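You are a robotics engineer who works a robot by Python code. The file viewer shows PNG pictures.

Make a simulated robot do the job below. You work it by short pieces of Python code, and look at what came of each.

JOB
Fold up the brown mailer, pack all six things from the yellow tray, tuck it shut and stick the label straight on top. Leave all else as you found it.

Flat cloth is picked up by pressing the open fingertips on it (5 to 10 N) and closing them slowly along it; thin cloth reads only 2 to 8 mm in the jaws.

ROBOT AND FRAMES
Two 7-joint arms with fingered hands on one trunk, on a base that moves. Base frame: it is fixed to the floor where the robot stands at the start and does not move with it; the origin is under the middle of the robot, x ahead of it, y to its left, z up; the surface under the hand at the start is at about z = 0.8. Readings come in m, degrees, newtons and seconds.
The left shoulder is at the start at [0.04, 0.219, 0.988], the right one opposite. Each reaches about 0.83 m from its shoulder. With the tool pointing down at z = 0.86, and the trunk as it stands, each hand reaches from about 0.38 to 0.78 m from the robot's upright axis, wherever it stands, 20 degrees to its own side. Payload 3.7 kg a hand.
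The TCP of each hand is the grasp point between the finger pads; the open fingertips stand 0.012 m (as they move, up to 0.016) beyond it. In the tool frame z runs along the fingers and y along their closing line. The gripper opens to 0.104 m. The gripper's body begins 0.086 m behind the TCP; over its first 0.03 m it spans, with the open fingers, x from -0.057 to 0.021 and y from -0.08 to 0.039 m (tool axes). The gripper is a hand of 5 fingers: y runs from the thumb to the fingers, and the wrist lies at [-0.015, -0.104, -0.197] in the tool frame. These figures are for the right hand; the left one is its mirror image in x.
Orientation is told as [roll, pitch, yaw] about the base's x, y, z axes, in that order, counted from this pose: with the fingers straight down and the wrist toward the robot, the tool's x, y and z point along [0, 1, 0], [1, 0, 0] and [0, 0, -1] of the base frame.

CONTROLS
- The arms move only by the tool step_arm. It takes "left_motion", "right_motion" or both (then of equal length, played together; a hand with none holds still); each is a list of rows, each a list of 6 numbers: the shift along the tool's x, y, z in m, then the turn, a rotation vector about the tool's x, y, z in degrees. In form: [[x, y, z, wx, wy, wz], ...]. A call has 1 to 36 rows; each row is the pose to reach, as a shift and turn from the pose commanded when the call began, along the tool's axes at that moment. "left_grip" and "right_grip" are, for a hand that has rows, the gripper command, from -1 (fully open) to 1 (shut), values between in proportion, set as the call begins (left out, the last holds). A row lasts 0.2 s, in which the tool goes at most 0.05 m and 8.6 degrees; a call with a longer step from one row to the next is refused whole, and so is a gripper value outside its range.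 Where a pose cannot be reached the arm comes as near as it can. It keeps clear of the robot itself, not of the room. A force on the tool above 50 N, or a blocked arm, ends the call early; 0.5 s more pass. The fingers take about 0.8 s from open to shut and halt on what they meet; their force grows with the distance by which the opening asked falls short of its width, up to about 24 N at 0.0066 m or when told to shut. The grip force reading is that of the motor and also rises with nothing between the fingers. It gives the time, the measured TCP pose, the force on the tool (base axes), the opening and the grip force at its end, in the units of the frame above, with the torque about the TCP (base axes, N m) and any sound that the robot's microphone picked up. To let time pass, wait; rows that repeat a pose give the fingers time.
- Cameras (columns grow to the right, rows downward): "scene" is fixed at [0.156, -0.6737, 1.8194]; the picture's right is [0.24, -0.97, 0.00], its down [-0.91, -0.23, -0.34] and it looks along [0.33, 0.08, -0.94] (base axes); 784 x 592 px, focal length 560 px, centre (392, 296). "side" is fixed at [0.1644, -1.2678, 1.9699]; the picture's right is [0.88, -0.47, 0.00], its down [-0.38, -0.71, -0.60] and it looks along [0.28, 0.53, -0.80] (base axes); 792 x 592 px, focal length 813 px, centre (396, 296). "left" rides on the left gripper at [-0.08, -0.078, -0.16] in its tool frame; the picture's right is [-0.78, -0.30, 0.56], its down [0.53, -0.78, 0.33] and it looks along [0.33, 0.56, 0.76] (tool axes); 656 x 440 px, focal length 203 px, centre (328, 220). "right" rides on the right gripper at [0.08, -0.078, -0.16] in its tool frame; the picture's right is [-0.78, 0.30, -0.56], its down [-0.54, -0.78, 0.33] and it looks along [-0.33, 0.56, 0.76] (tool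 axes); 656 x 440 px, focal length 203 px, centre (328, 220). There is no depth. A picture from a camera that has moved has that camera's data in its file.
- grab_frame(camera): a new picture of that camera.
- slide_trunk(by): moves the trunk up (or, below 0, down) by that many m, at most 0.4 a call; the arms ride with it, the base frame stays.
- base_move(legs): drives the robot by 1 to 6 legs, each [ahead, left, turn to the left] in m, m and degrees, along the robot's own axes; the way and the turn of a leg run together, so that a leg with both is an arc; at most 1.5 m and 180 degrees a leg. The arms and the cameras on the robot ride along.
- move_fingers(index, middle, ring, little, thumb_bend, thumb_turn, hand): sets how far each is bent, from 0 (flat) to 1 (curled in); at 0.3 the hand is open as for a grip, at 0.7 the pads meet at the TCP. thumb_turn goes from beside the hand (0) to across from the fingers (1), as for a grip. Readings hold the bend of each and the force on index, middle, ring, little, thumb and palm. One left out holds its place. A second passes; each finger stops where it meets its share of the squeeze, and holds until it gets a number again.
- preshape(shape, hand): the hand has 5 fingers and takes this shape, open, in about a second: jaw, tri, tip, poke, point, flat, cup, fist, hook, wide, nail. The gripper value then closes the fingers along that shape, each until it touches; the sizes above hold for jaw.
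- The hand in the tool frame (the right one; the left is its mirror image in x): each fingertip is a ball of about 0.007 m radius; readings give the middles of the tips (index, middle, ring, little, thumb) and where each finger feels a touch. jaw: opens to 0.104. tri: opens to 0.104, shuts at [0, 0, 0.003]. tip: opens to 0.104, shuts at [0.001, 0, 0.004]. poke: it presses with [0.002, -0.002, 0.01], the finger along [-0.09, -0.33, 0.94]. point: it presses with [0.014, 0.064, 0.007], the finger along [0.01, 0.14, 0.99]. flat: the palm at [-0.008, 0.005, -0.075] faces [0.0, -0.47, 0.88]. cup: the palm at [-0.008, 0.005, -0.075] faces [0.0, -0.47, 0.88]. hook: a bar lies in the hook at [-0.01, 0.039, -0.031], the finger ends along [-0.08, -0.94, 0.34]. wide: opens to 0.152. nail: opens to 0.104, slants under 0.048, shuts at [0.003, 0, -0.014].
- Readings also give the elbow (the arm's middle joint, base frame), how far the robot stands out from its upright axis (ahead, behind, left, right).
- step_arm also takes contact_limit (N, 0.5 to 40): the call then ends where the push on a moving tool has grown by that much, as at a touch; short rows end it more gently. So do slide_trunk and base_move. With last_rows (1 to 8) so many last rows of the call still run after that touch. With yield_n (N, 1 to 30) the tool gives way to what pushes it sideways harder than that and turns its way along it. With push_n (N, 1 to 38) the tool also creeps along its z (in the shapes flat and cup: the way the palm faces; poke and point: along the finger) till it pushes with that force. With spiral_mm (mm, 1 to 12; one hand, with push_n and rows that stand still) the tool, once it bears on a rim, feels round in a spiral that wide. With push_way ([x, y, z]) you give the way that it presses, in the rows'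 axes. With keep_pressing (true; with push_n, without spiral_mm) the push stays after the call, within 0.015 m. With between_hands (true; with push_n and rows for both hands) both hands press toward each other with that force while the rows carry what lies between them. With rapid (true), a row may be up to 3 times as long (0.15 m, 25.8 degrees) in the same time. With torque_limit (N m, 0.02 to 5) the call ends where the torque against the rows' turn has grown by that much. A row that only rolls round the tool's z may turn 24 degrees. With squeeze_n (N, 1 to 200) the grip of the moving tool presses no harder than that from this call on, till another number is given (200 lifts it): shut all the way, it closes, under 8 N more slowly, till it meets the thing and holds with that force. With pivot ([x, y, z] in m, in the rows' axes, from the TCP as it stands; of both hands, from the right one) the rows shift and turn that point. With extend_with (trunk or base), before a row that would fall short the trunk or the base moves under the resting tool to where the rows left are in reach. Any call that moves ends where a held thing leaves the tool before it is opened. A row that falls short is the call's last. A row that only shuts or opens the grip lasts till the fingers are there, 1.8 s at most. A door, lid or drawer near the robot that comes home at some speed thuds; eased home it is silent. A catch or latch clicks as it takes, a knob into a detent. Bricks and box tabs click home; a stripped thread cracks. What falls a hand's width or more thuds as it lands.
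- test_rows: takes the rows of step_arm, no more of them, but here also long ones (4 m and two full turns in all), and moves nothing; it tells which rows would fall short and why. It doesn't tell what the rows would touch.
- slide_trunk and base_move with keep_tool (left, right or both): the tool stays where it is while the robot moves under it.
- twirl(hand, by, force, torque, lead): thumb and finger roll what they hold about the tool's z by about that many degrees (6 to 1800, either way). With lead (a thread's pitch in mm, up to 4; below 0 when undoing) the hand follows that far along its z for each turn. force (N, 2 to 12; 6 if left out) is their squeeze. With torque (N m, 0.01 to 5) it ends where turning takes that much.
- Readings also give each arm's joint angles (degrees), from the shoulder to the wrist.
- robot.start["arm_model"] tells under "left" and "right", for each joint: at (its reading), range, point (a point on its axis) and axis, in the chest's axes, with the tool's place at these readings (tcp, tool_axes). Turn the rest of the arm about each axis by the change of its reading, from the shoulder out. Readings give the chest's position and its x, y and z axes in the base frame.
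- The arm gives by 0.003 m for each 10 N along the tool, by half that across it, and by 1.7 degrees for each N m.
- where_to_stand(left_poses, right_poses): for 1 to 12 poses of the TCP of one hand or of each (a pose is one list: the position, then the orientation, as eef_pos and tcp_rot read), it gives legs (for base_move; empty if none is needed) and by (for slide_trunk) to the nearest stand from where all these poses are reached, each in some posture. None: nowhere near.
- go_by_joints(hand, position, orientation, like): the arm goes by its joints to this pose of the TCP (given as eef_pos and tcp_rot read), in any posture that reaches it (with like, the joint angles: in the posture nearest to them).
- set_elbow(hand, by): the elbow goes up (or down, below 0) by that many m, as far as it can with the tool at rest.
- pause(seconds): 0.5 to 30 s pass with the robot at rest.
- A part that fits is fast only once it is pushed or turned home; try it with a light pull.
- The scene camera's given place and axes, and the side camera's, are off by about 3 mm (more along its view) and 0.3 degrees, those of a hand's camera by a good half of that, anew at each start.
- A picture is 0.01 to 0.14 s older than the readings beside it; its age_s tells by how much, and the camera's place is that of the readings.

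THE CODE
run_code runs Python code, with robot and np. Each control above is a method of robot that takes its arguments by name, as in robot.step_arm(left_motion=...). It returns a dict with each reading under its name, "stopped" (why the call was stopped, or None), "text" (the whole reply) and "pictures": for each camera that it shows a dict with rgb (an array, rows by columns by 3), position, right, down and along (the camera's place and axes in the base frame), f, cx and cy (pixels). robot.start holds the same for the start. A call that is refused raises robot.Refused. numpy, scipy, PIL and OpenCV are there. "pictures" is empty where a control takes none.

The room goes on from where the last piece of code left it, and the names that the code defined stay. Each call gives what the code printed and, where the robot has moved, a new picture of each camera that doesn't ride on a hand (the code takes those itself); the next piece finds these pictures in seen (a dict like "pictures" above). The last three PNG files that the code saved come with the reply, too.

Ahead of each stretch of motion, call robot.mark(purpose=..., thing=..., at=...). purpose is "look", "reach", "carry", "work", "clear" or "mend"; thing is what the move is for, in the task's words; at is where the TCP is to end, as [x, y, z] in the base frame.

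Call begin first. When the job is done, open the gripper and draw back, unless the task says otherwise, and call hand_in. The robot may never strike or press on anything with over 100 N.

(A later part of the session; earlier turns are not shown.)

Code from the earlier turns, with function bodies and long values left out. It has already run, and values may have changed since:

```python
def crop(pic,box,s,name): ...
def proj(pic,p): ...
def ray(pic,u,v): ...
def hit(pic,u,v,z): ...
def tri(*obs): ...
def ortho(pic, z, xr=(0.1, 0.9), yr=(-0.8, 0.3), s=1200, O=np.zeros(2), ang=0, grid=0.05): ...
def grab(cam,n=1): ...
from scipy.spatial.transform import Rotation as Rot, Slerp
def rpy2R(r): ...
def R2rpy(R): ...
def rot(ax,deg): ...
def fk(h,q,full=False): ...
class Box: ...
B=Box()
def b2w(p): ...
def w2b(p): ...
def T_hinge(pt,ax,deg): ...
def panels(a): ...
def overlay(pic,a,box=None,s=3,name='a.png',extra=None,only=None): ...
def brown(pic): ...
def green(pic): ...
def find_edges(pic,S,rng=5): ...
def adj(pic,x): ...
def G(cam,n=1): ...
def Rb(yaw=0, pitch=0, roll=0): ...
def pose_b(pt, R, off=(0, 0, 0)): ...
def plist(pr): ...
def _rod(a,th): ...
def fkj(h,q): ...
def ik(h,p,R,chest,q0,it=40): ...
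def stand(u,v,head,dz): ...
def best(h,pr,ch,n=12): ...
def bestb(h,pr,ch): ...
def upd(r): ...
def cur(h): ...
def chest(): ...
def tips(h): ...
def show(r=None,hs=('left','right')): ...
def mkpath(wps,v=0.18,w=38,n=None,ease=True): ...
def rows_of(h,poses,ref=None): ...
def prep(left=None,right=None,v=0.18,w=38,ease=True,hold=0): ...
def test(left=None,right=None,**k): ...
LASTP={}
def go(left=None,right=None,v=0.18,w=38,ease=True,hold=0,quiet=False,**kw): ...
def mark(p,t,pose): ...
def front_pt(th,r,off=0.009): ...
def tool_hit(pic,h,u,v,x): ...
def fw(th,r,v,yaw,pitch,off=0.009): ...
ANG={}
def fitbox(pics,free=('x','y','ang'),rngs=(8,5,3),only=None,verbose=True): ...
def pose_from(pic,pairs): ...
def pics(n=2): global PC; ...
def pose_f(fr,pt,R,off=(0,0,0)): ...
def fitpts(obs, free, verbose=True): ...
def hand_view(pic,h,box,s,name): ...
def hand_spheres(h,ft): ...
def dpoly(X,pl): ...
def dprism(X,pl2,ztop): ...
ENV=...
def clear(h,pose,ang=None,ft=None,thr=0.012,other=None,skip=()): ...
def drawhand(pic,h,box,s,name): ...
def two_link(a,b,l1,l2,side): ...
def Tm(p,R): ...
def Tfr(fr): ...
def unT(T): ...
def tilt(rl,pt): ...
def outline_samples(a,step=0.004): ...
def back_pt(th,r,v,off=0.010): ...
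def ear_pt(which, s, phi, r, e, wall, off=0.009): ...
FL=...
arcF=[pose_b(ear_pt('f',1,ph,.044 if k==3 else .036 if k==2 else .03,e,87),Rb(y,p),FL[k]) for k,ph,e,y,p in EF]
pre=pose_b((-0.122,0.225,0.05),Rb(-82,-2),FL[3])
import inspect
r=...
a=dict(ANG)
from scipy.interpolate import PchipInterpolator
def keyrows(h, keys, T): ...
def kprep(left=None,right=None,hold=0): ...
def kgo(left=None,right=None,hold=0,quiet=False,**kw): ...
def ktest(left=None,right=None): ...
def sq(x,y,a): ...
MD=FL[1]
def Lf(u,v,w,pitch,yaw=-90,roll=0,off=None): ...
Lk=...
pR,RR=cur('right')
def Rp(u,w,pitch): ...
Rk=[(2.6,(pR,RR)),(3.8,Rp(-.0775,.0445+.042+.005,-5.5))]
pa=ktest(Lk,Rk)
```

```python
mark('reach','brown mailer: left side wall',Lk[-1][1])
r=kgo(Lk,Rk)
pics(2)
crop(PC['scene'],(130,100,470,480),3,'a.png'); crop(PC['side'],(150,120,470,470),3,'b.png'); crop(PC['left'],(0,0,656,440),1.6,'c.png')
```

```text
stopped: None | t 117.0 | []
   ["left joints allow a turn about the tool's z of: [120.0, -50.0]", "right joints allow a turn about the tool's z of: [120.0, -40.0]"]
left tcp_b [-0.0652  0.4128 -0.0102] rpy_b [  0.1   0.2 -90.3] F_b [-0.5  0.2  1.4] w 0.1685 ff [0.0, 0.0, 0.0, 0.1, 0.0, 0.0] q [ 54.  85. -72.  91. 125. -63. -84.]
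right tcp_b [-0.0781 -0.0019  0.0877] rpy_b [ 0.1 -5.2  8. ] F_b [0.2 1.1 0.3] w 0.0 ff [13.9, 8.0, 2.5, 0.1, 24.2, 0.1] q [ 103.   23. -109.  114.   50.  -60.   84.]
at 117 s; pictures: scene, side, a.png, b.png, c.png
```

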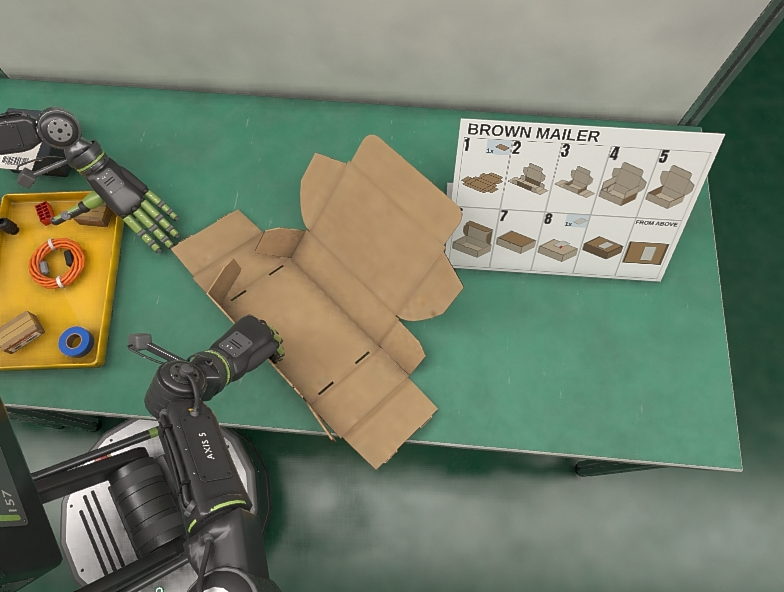

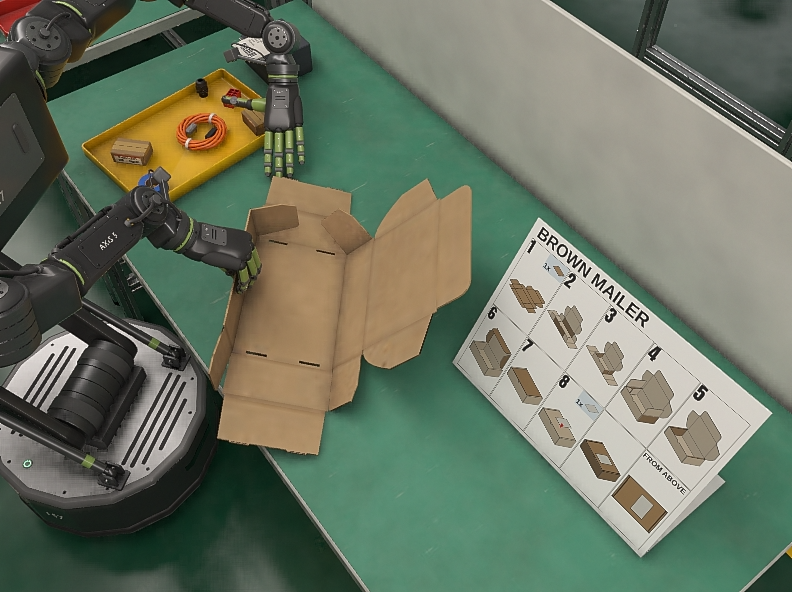

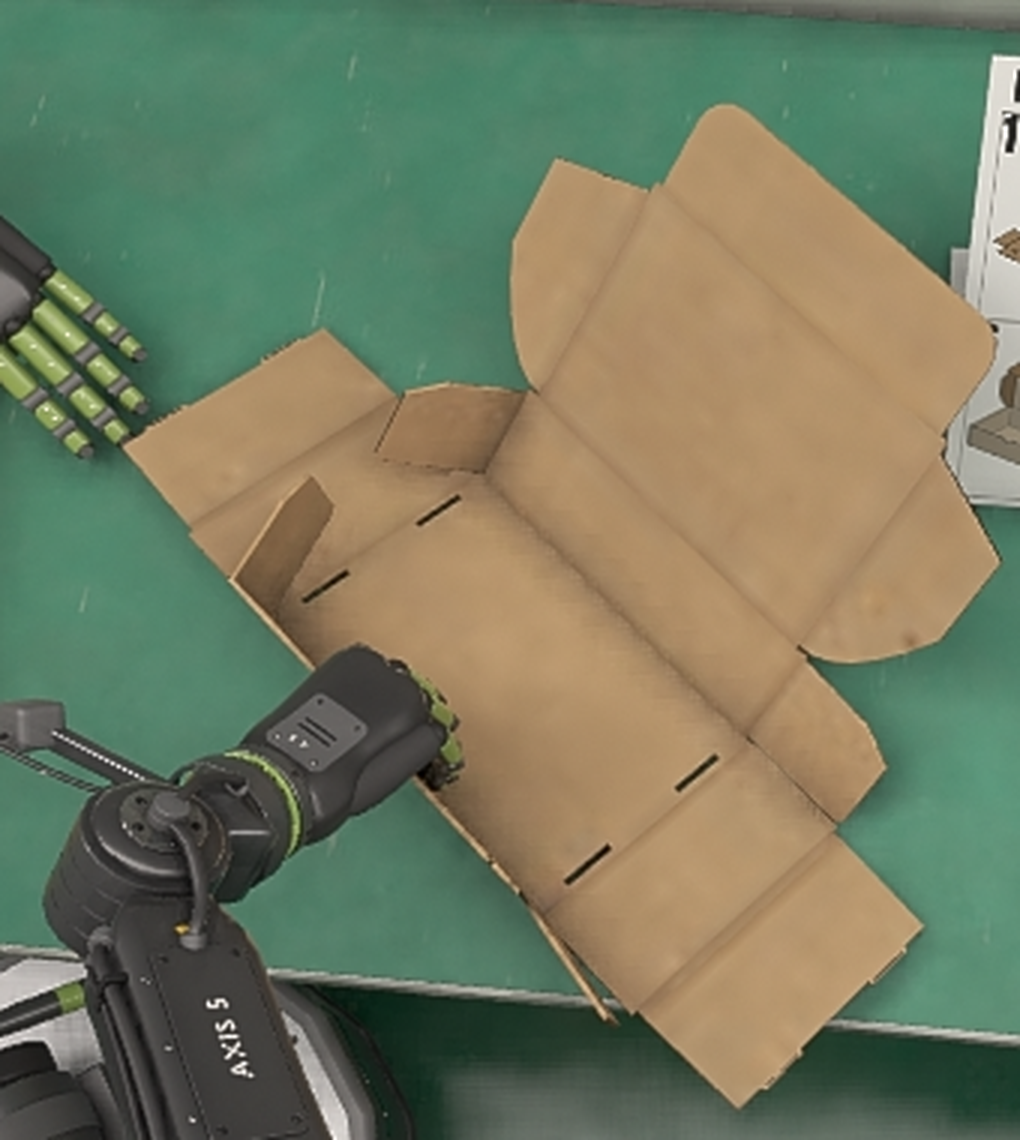

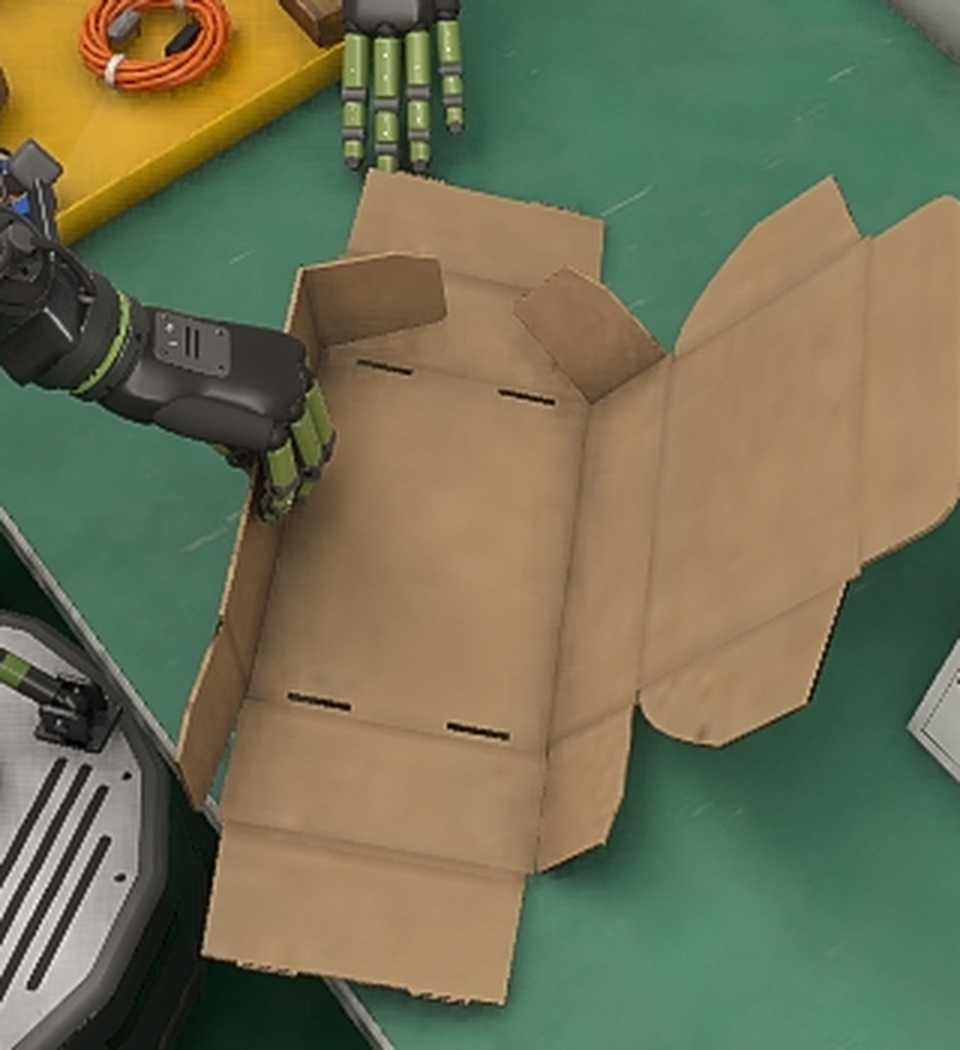

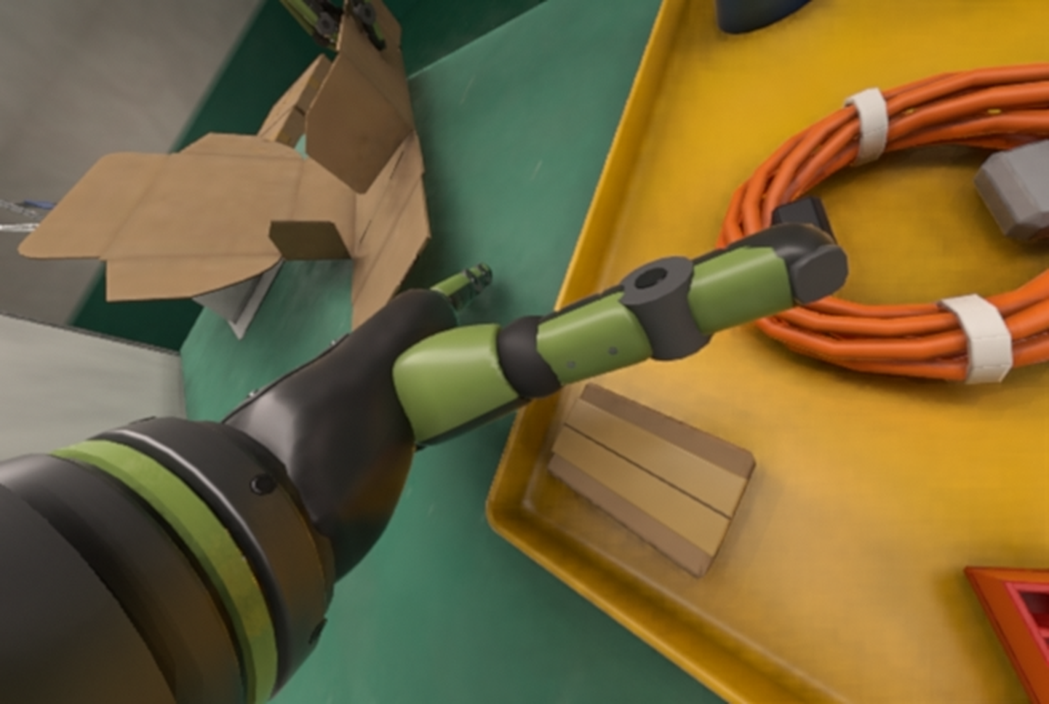

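```python
PL_tray2=PC['left']
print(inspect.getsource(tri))
def T2(a,b,ba=(130,100),bb=(150,120),s=3,s2=None):
    x=tri([(PC['scene'],np.array(a)/s+ba),(PC['side'],np.array(b)/(s2 or s)+bb)]); return x
for nm,a,b in [('iL front',(125,445),(372,170)),('iL back',(325,330),(604,222)),('iR front',(739,1107),(203,953)),('iR back',(922,927),(504,1003)),('ebL tip bot',(375,455),(514,302)),('efL tip bot',(334,512),(446,318)),('hinge bL',(485,472),(590,403)),('hinge bR',(748,738),(549,749))]:
    x=T2(a,b); print(nm,x if not isinstance(x,tuple) else (np.round(w2b(x[0]),4),x[1:]))
print(np.round(tips('left'),4))
```

```text
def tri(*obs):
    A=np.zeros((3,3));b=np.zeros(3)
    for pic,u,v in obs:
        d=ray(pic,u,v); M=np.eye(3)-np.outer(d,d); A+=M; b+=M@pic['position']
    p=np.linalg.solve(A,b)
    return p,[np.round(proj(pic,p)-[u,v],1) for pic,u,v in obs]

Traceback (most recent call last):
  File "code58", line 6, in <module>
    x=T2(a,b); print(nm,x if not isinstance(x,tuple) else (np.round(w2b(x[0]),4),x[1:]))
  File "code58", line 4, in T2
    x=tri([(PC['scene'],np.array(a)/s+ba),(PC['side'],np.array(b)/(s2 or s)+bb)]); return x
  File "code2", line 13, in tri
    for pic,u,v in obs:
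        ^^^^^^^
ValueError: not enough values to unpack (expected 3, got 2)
at 117 s; pictures: none, as the robot has not moved
```

```python
def T2(a,b,ba=(130,100),bb=(150,120),s=3,s2=None):
    return tri((PC['scene'],*(np.array(a)/s+ba)),(PC['side'],*(np.array(b)/(s2 or s)+bb)))
for nm,a,b in [('iL front',(125,445),(372,170)),('iL back',(325,330),(604,222)),('iR front',(739,1107),(203,953)),('iR back',(922,927),(504,1003)),('ebL tip bot',(375,455),(514,302)),('efL tip bot',(334,512),(446,318)),('hinge bL',(485,472),(590,403)),('hinge bR',(748,738),(549,749))]:
    x=T2(a,b); print(nm,np.round(w2b(x[0]),4),x[1:])
print(np.round(tips('left'),4))
```

```text
iL front [-0.058   0.2824  0.0392] ([array([0. , 0.1]), array([ 0.1, -0. ])],)
iL back [0.0916 0.273  0.0027] ([array([ 0. , -0.1]), array([-0.1,  0.1])],)
iR front [-0.0846 -0.2835  0.0441] ([array([-0. ,  0.2]), array([ 0.2, -0.1])],)
iR back [ 0.0657 -0.2902  0.0043] ([array([ 0. , -0.3]), array([-0.3,  0.2])],)
ebL tip bot [0.0441 0.1516 0.0572] ([array([ 0.1, -0.4]), array([-0.3,  0.3])],)
efL tip bot [0.0019 0.1464 0.0476] ([array([ 0.1, -0.4]), array([-0.4,  0.3])],)
hinge bL [0.0912 0.1137 0.0085] ([array([-0. ,  0.2]), array([ 0.2, -0.2])],)
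hinge bR [ 0.0797 -0.134   0.0025] ([array([ 0. , -0.2]), array([-0.2,  0.2])],)
[[-0.0775  0.3177  0.0117]
 [-0.0558  0.3063  0.0086]
 [-0.0335  0.3143  0.0138]
 [-0.0114  0.3366  0.0266]
 [-0.1723  0.459   0.0797]]
at 117 s; pictures: none, as the robot has not moved
```

```python
ins=Lf(-.028,.258,.0105,0,-92)
B.O=b2w([.0003,-.005,0]); B.ang-=2.63; print(B.O,B.ang, w2b(cur('right')[0]))
def sw(al,d=.133,off=.0095,s=1):
    a=np.radians(al); return s*(.128+d*np.cos(a)+off*np.sin(a)), d*np.sin(a)-off*np.cos(a)
def La(al,pitch,u=-.03,d=.133): v,w=sw(al,d); return Lf(u,v,w,pitch,-90)
vR=w2b(cur('right')[0])[1]
def Rw(th,press=.0037,yaw=8.5):
    t=np.radians(th); return pose_b([-.084-.0444*np.cos(t)-.0005,vR,.0444*np.sin(t)-press],Rb(yaw,-5.5-(90-th)*.6,0))
print(R2rpy(rot('z',-B.ang)@cur('right')[1]))
Lk=[(0.9,ins),(1.6,La(14,-3)),(2.4,La(24,-7))]
Rk=[(0.8,cur('right')),(2.2,Rw(76,yaw=10))]
pa=ktest(Lk,Rk)
for i,(p,q) in enumerate(zip(pa['left'],pa['right'])):
    print(i,np.round(w2b(p[0]+p[1]@MD),3),np.round(w2b(q[0]),3),clear('left',p,None,other=(q,None)))
JO=np.array([[.006,.059,.003],[-.011,.059,.004],[-.028,.06,0],[-.043,.057,-.019],[0,-.06,.002]]); JS=np.array([[.006,.007,.004],[-.011,.007,.004],[-.027,.008,0],[-.042,.01,-.012],[0,-.008,.003]])
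MX=np.array([-1,1,1.])
seq=[La(24,-7),La(58,-22),Lf(-.025,.19,.11,-35,off=JO[1]*MX),Lf(-.02,.137,.135,-45,off=JO[1]*MX),Lf(-.01,.08,.11,-40,off=JO[1]*MX),Lf(-.01,.11,.04,0,off=JS[1]*MX)]
pa=test(left=seq,v=.2,w=38)
for p in seq[2:5]: print(clear('left',p,None,ft=JO*MX,other=(cur('right'),None)))
```

```text
[ 0.40275206 -0.42925404  0.8025    ] -31.220693884064495 [-0.07846306 -0.00048666  0.0877    ]
[ 0.1        -5.2        10.62069388]
12 rows: every row is in reach
left fingertips at the last pose, as now bent (base frame): [[0.495, -0.175, 0.85], [0.509, -0.197, 0.847], [0.531, -0.2, 0.851], [0.563, -0.192, 0.861], [0.49, 0.001, 0.899]]
right fingertips at the last pose, as now bent (base frame): [[0.33, -0.375, 0.838], [0.319, -0.393, 0.839], [0.312, -0.405, 0.842], [0.302, -0.419, 0.853], [0.315, -0.377, 0.837]]
0 [-0.066  0.303  0.01 ] [-0.078 -0.     0.088] table:{'middletip': 4, 'indextip': 7, 'ringtip': 9}
1 [-0.059  0.29   0.01 ] [-0.078 -0.     0.088] table:{'middletip': 4, 'indextip': 7, 'ringtip': 9}
2 [-0.05   0.275  0.01 ] [-0.078 -0.     0.088] table:{'middletip': 4, 'indextip': 7, 'ringtip': 9}
3 [-0.042  0.264  0.01 ] [-0.078 -0.     0.088] table:{'middletip': 5, 'indextip': 8, 'ringtip': 10}
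4 [-0.039  0.26   0.011] [-0.079 -0.     0.085] table:{'middletip': 5, 'indextip': 8, 'ringtip': 10}
5 [-0.035  0.26   0.014] [-0.082 -0.     0.078] table:{'middletip': 8, 'indextip': 11}
6 [-0.032  0.26   0.018] [-0.085 -0.     0.069] 
7 [-0.03   0.259  0.023] [-0.089 -0.     0.058] 
8 [-0.029  0.258  0.029] [-0.092 -0.     0.049] 
9 [-0.029  0.256  0.036] [-0.094 -0.     0.042] 
10 [-0.03   0.254  0.043] [-0.095 -0.     0.039] 
11 [-0.03   0.253  0.045] [-0.095 -0.     0.039] 
15 rows: every row is in reach
left fingertips at the last pose, as now bent (base frame): [[0.386, -0.394, 0.87], [0.4, -0.415, 0.866], [0.422, -0.419, 0.871], [0.453, -0.412, 0.884], [0.378, -0.224, 0.937]]
at 117 s; pictures: scene, side
```

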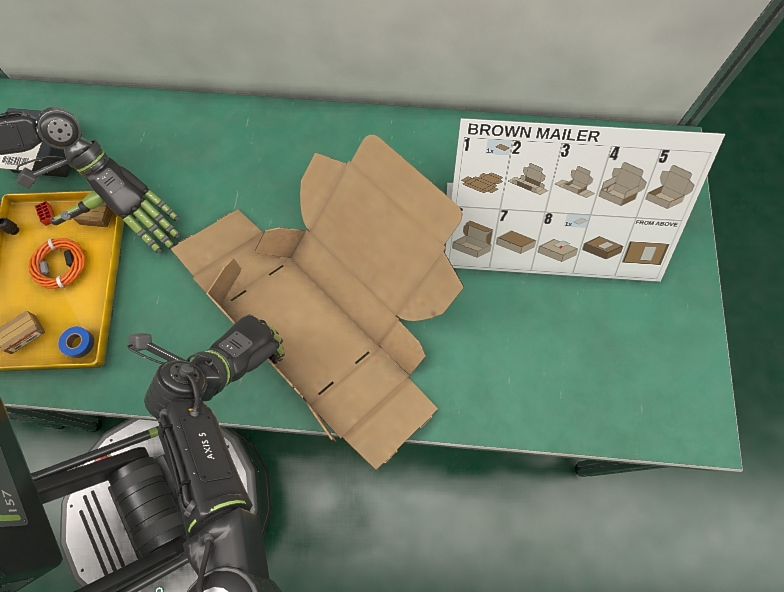

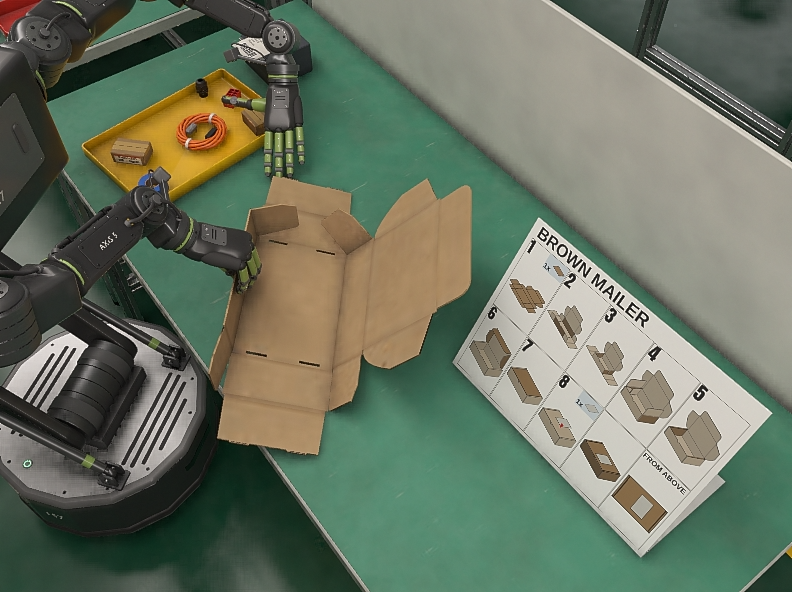

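```python
mark('work','brown mailer: left side wall',Lk[-1][1])
r=kgo(Lk,Rk)
pics(2)
ANG.update(front=77,efL=75,ebL=65,back=58,oL=20,iL=8)
fitbox([PC['scene'],PC['side']],('x','y','ang'),(8,5,3),only=['base','oR','iR','slotL1','slotL-1','slotR1','slotR-1'])
fitbox([PC['scene'],PC['side']],('front','efL','back','lid','ebL','oL','iL'),(8,5,3))
overlay(PC['scene'],ANG,(130,100,470,480),3,'a.png'); overlay(PC['side'],ANG,(150,120,470,470),3,'b.png'); crop(PC['left'],(0,0,656,440),1.6,'c.png')
```

```text
stopped: None | t 120.3 | []
   ["left joints allow a turn about the tool's z of: [120.0, -50.0]", "right joints allow a turn about the tool's z of: [100.0, -70.0]"]
left tcp_b [-0.0403  0.3574  0.0117] rpy_b [  0.   -6.7 -90.1] F_b [0.3 0.2 0.1] w 0.1685 ff [0.4, 0.0, 0.7, 0.1, 0.1, 0.0] q [ 60.  75. -71.  84. 128. -67. -83.]
right tcp_b [-0.0953 -0.0007  0.041 ] rpy_b [ -0.3 -14.1   9.8] F_b [-1.3 -2.8  8.5] w 0.0 ff [16.2, 7.3, 1.8, 0.0, 23.9, 0.0] q [  94.   24. -114.  121.   26.  -66.   98.]
O [ 0.4002 -0.4335  0.8025] ang -34.3 {'front': 77, 'efL': 75, 'efR': -8, 'back': 58, 'lid': np.float64(-2.0), 'dL': np.float64(2.4), 'ebL': 65, 'oL': 20, 'iL': 8} n [32, 26] med 0.19
O [ 0.4002 -0.4335  0.8025] ang -34.3 {'front': np.float64(71.9), 'efL': np.float64(71.6), 'efR': -8, 'back': np.float64(58.7), 'lid': np.float64(0.3), 'dL': np.float64(2.4), 'ebL': np.float64(63.8), 'oL': np.float64(12.8), 'iL': np.float64(18.5)} n [315, 287] med 0.29
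at 120 s; pictures: scene, side, a.png, b.png, c.png
```

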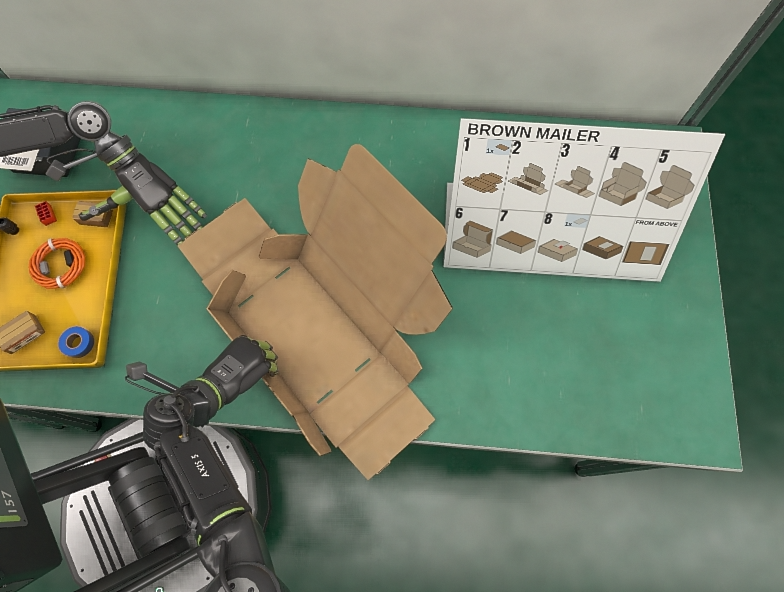

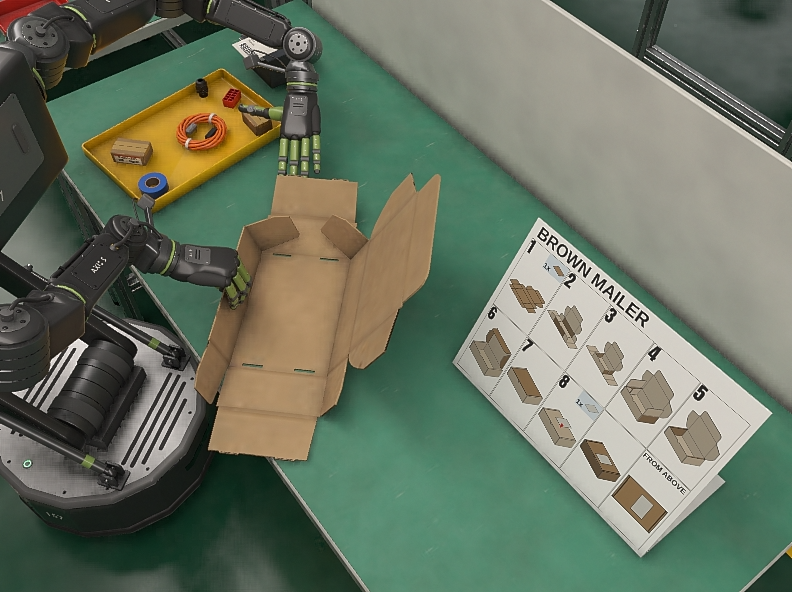

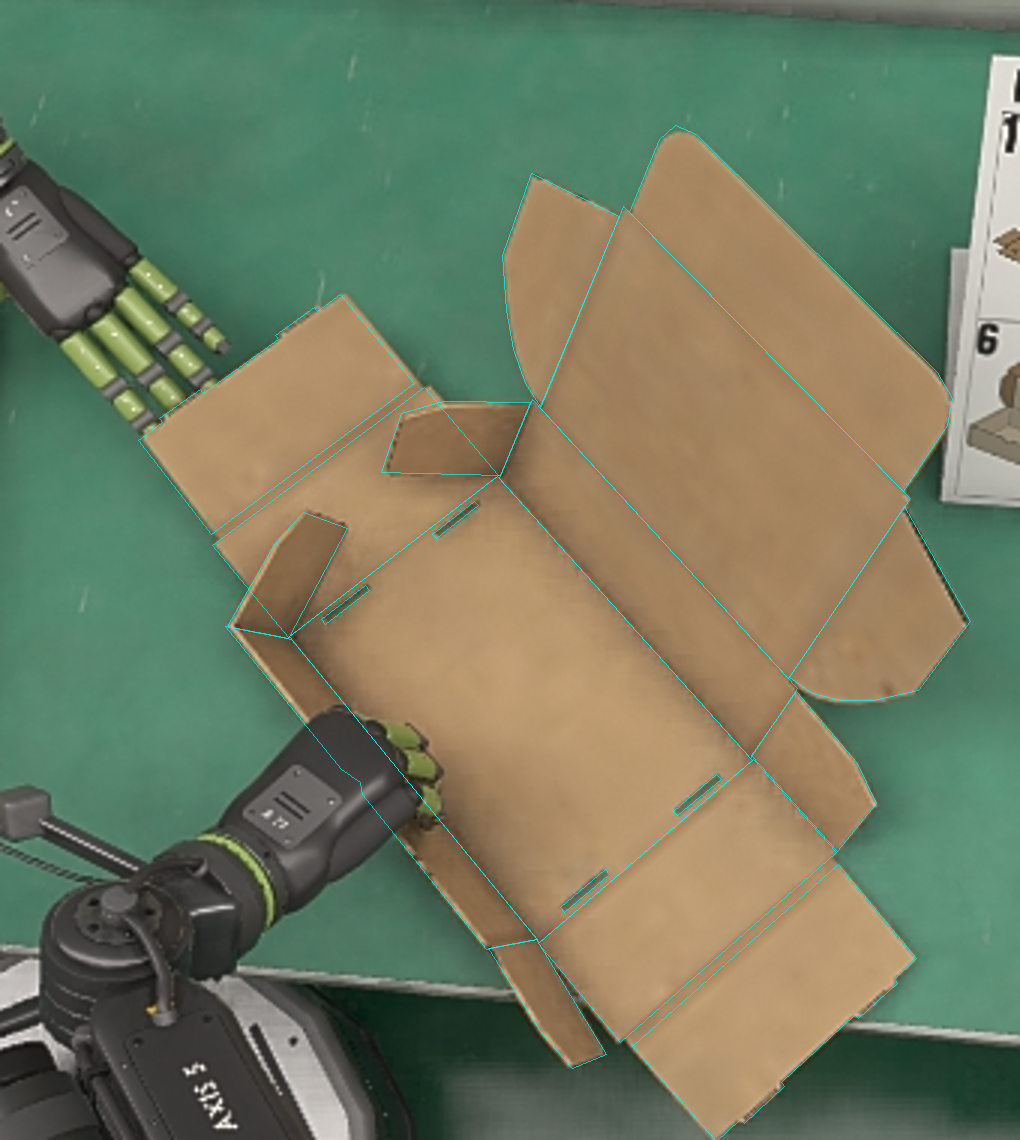

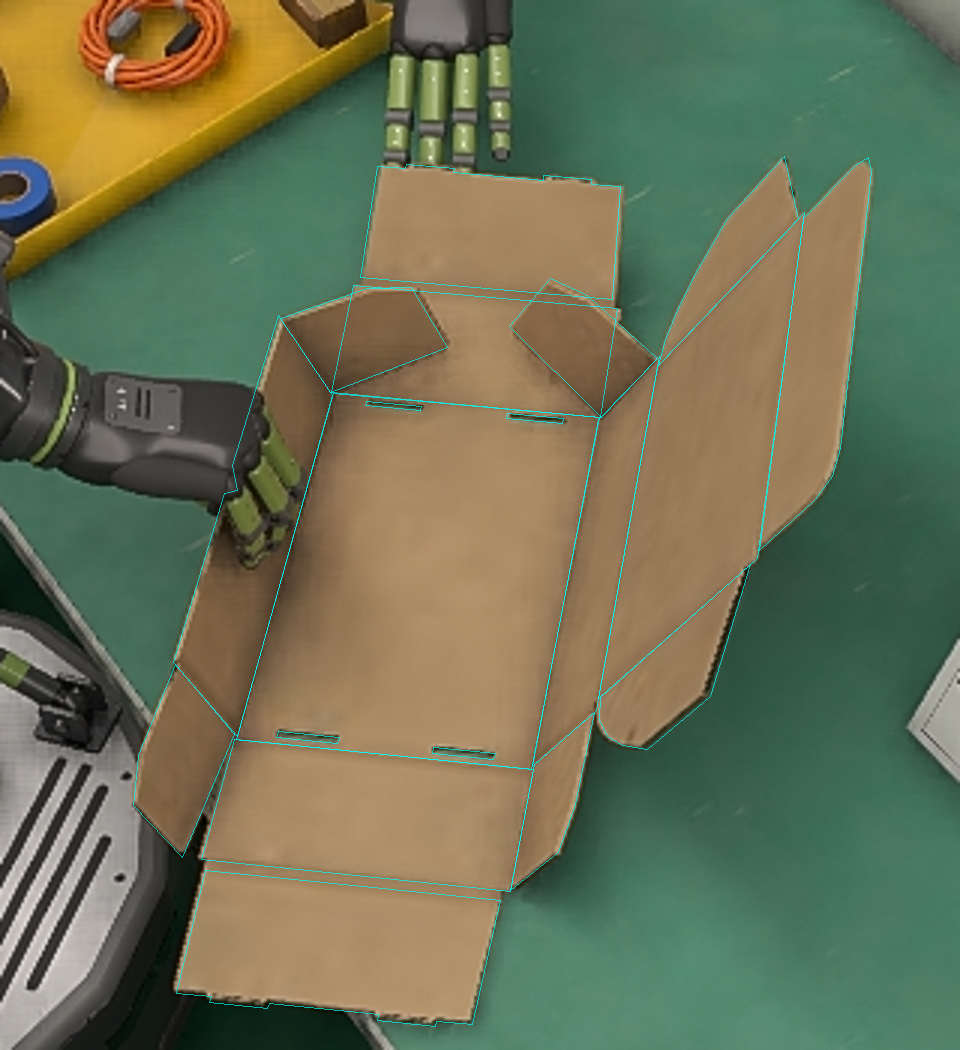

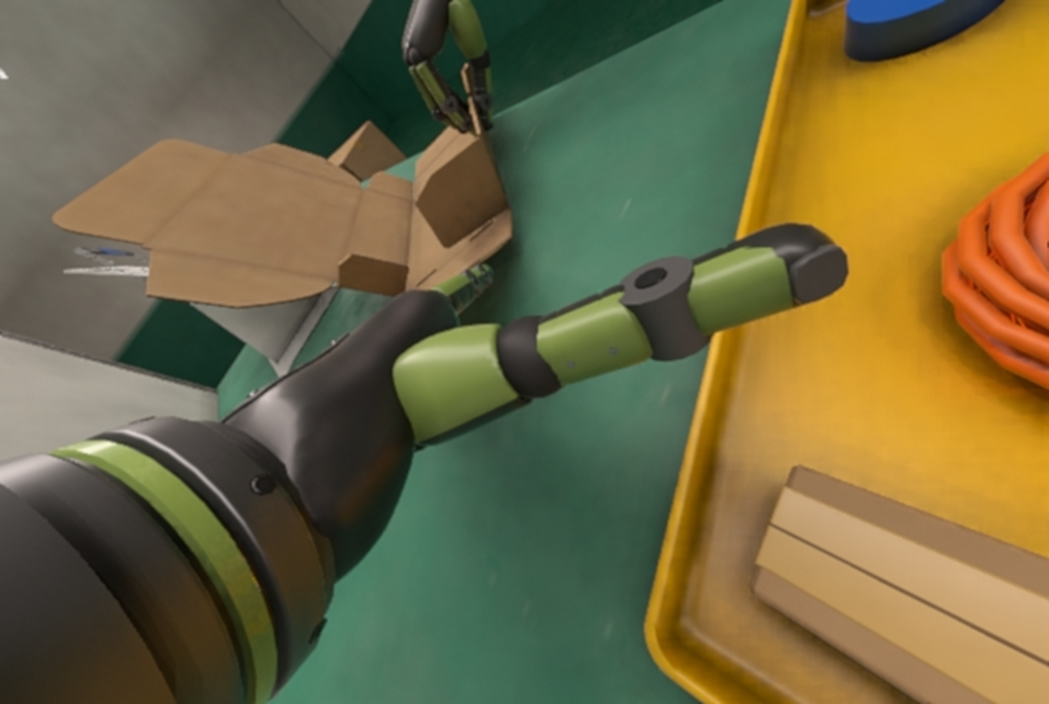

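```python
def wallpt(al,ph,s,off=.0095,sg=1):
    a=np.radians(al); b=np.radians(al+ph/2); c=np.radians(al+ph)
    p=np.array([.128,0])+.077*np.array([np.cos(a),np.sin(a)])+.006*np.array([np.cos(b),np.sin(b)])+s*np.array([np.cos(c),np.sin(c)])+off*np.array([np.sin(c),-np.cos(c)])
    return sg*p[0],p[1]
def Lw(al,ph,s,pitch,u,yaw=-90): v,w=wallpt(al,ph,s); return Lf(u,v,w,pitch,yaw)
show(); print(np.round(tips('left'),3))
Lk=[(0.8,Lw(24,14,.034,-11,-.032)),(1.7,Lw(40,14,.029,-17,-.02)),(2.8,Lw(58,16,.028,-23,-.012))]
pa=ktest(Lk)
for i,p in enumerate(pa['left']): print(i,np.round(w2b(p[0]+p[1]@MD),3),clear('left',p,None,other=(cur('right'),None)))
```

```text
left tcp_b [-0.0598  0.3596  0.0117] rpy_b [  0.   -6.7 -87. ] F_b [0.2 0.2 0.1] w 0.1685 ff [0.4, 0.0, 0.7, 0.1, 0.1, 0.0] q [ 60.  75. -71.  84. 128. -67. -83.]
right tcp_b [-0.0954 -0.001   0.041 ] rpy_b [ -0.3 -14.1  12.9] F_b [-1.2 -2.9  8.5] w 0.0 ff [16.2, 7.3, 1.8, 0.0, 23.9, 0.0] q [  94.   24. -114.  121.   26.  -66.   98.]
[[-0.067  0.267  0.045]
 [-0.044  0.259  0.039]
 [-0.021  0.268  0.046]
 [-0.002  0.292  0.057]
 [-0.17   0.41   0.096]]
14 rows: every row is in reach
left fingertips at the last pose, as now bent (base frame): [[0.484, -0.249, 0.898], [0.497, -0.27, 0.893], [0.52, -0.275, 0.898], [0.552, -0.267, 0.903], [0.493, -0.066, 0.903]]
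0 [-0.042  0.254  0.044] 
1 [-0.04   0.249  0.045] 
2 [-0.036  0.242  0.046] 
3 [-0.032  0.236  0.048] 
4 [-0.029  0.232  0.051] 
5 [-0.026  0.227  0.057] 
6 [-0.023  0.223  0.063] 
7 [-0.021  0.218  0.069] 
8 [-0.019  0.213  0.074] 
9 [-0.017  0.207  0.08 ] 
10 [-0.015  0.2    0.085] 
11 [-0.013  0.194  0.09 ] 
12 [-0.012  0.19   0.094] 
13 [-0.012  0.188  0.095]
at 120 s; pictures: scene, side
```

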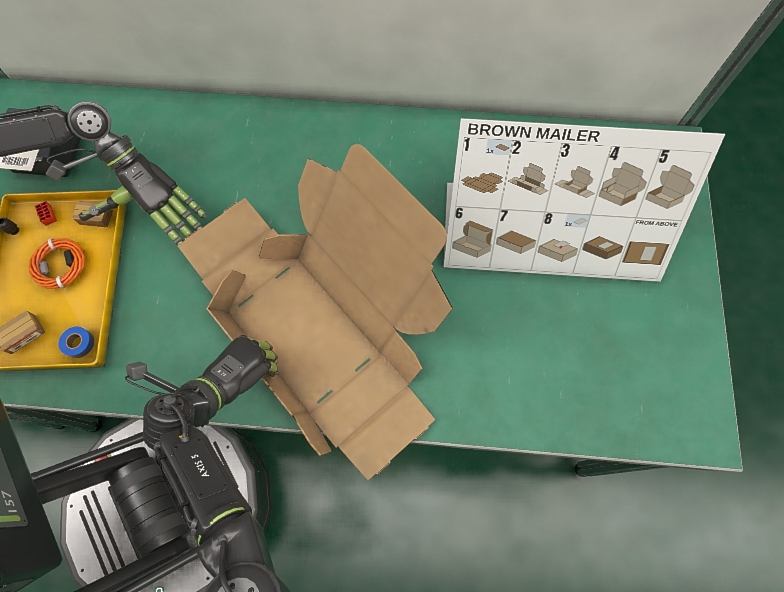

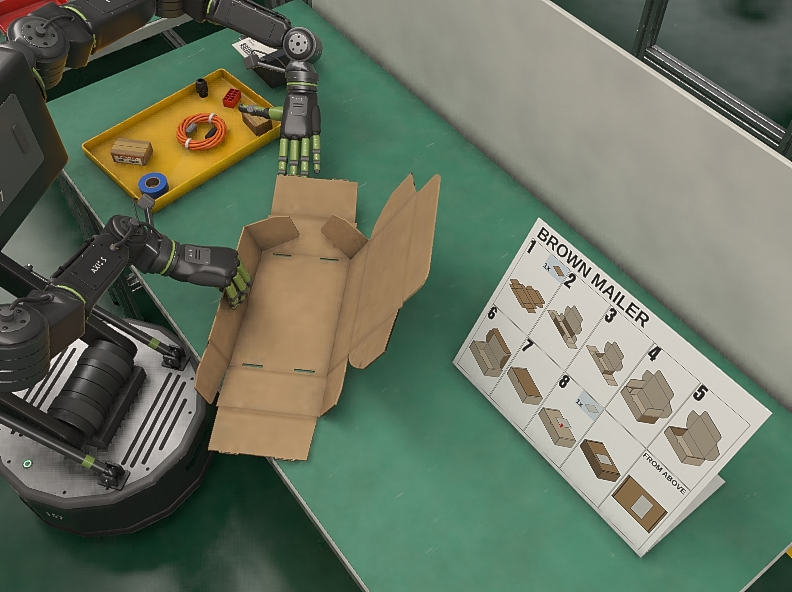

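```python
mark('work','brown mailer: left side wall',Lk[-1][1])
r=kgo(Lk); print(np.round(tips('left'),3))
pics(2)
ANG.update(oL=56,iL=14)
fitbox([PC['scene'],PC['side']],('x','y','ang'),(5,3),only=['base','oR','iR','slotL1','slotL-1','slotR1','slotR-1'])
fitbox([PC['scene'],PC['side']],('front','efL','back','lid','ebL','oL','iL'),(10,8,5,3))
overlay(PC['scene'],ANG,(130,130,400,400),4,'a.png'); overlay(PC['side'],ANG,(180,120,450,400),4,'b.png'); crop(PC['right'],(0,0,656,440),1.6,'c.png')
```

```text
stopped: None | t 123.4 | []
   ["left joints allow a turn about the tool's z of: [100.0, -50.0]"]
left tcp_b [-0.0227  0.2785  0.0362] rpy_b [  0.1 -23.3 -89.8] F_b [-1.   0.9 -1.2] w 0.1685 ff [0.0, 1.4, 0.0, 0.0, 0.1, 0.0] q [ 57.  64. -66.  75. 140. -70. -89.]
[[-0.034  0.2    0.094]
 [-0.012  0.191  0.09 ]
 [ 0.009  0.199  0.097]
 [ 0.032  0.224  0.1  ]
 [-0.13   0.356  0.1  ]]
O [ 0.4006 -0.4337  0.8025] ang -34.42 {'front': np.float64(71.9), 'efL': np.float64(71.6), 'efR': -8, 'back': np.float64(58.7), 'lid': np.float64(0.3), 'dL': np.float64(2.4), 'ebL': np.float64(63.8), 'oL': 56, 'iL': 14} n [32, 26] med 0.22
O [ 0.4006 -0.4337  0.8025] ang -34.42 {'front': np.float64(70.5), 'efL': np.float64(78.1), 'efR': -8, 'back': np.float64(59.4), 'lid': np.float64(-0.6), 'dL': np.float64(2.4), 'ebL': np.float64(69.1), 'oL': np.float64(53.2), 'iL': np.float64(18.3)} n [327, 284] med 0.25
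at 123 s; pictures: scene, side, a.png, b.png, c.png
```

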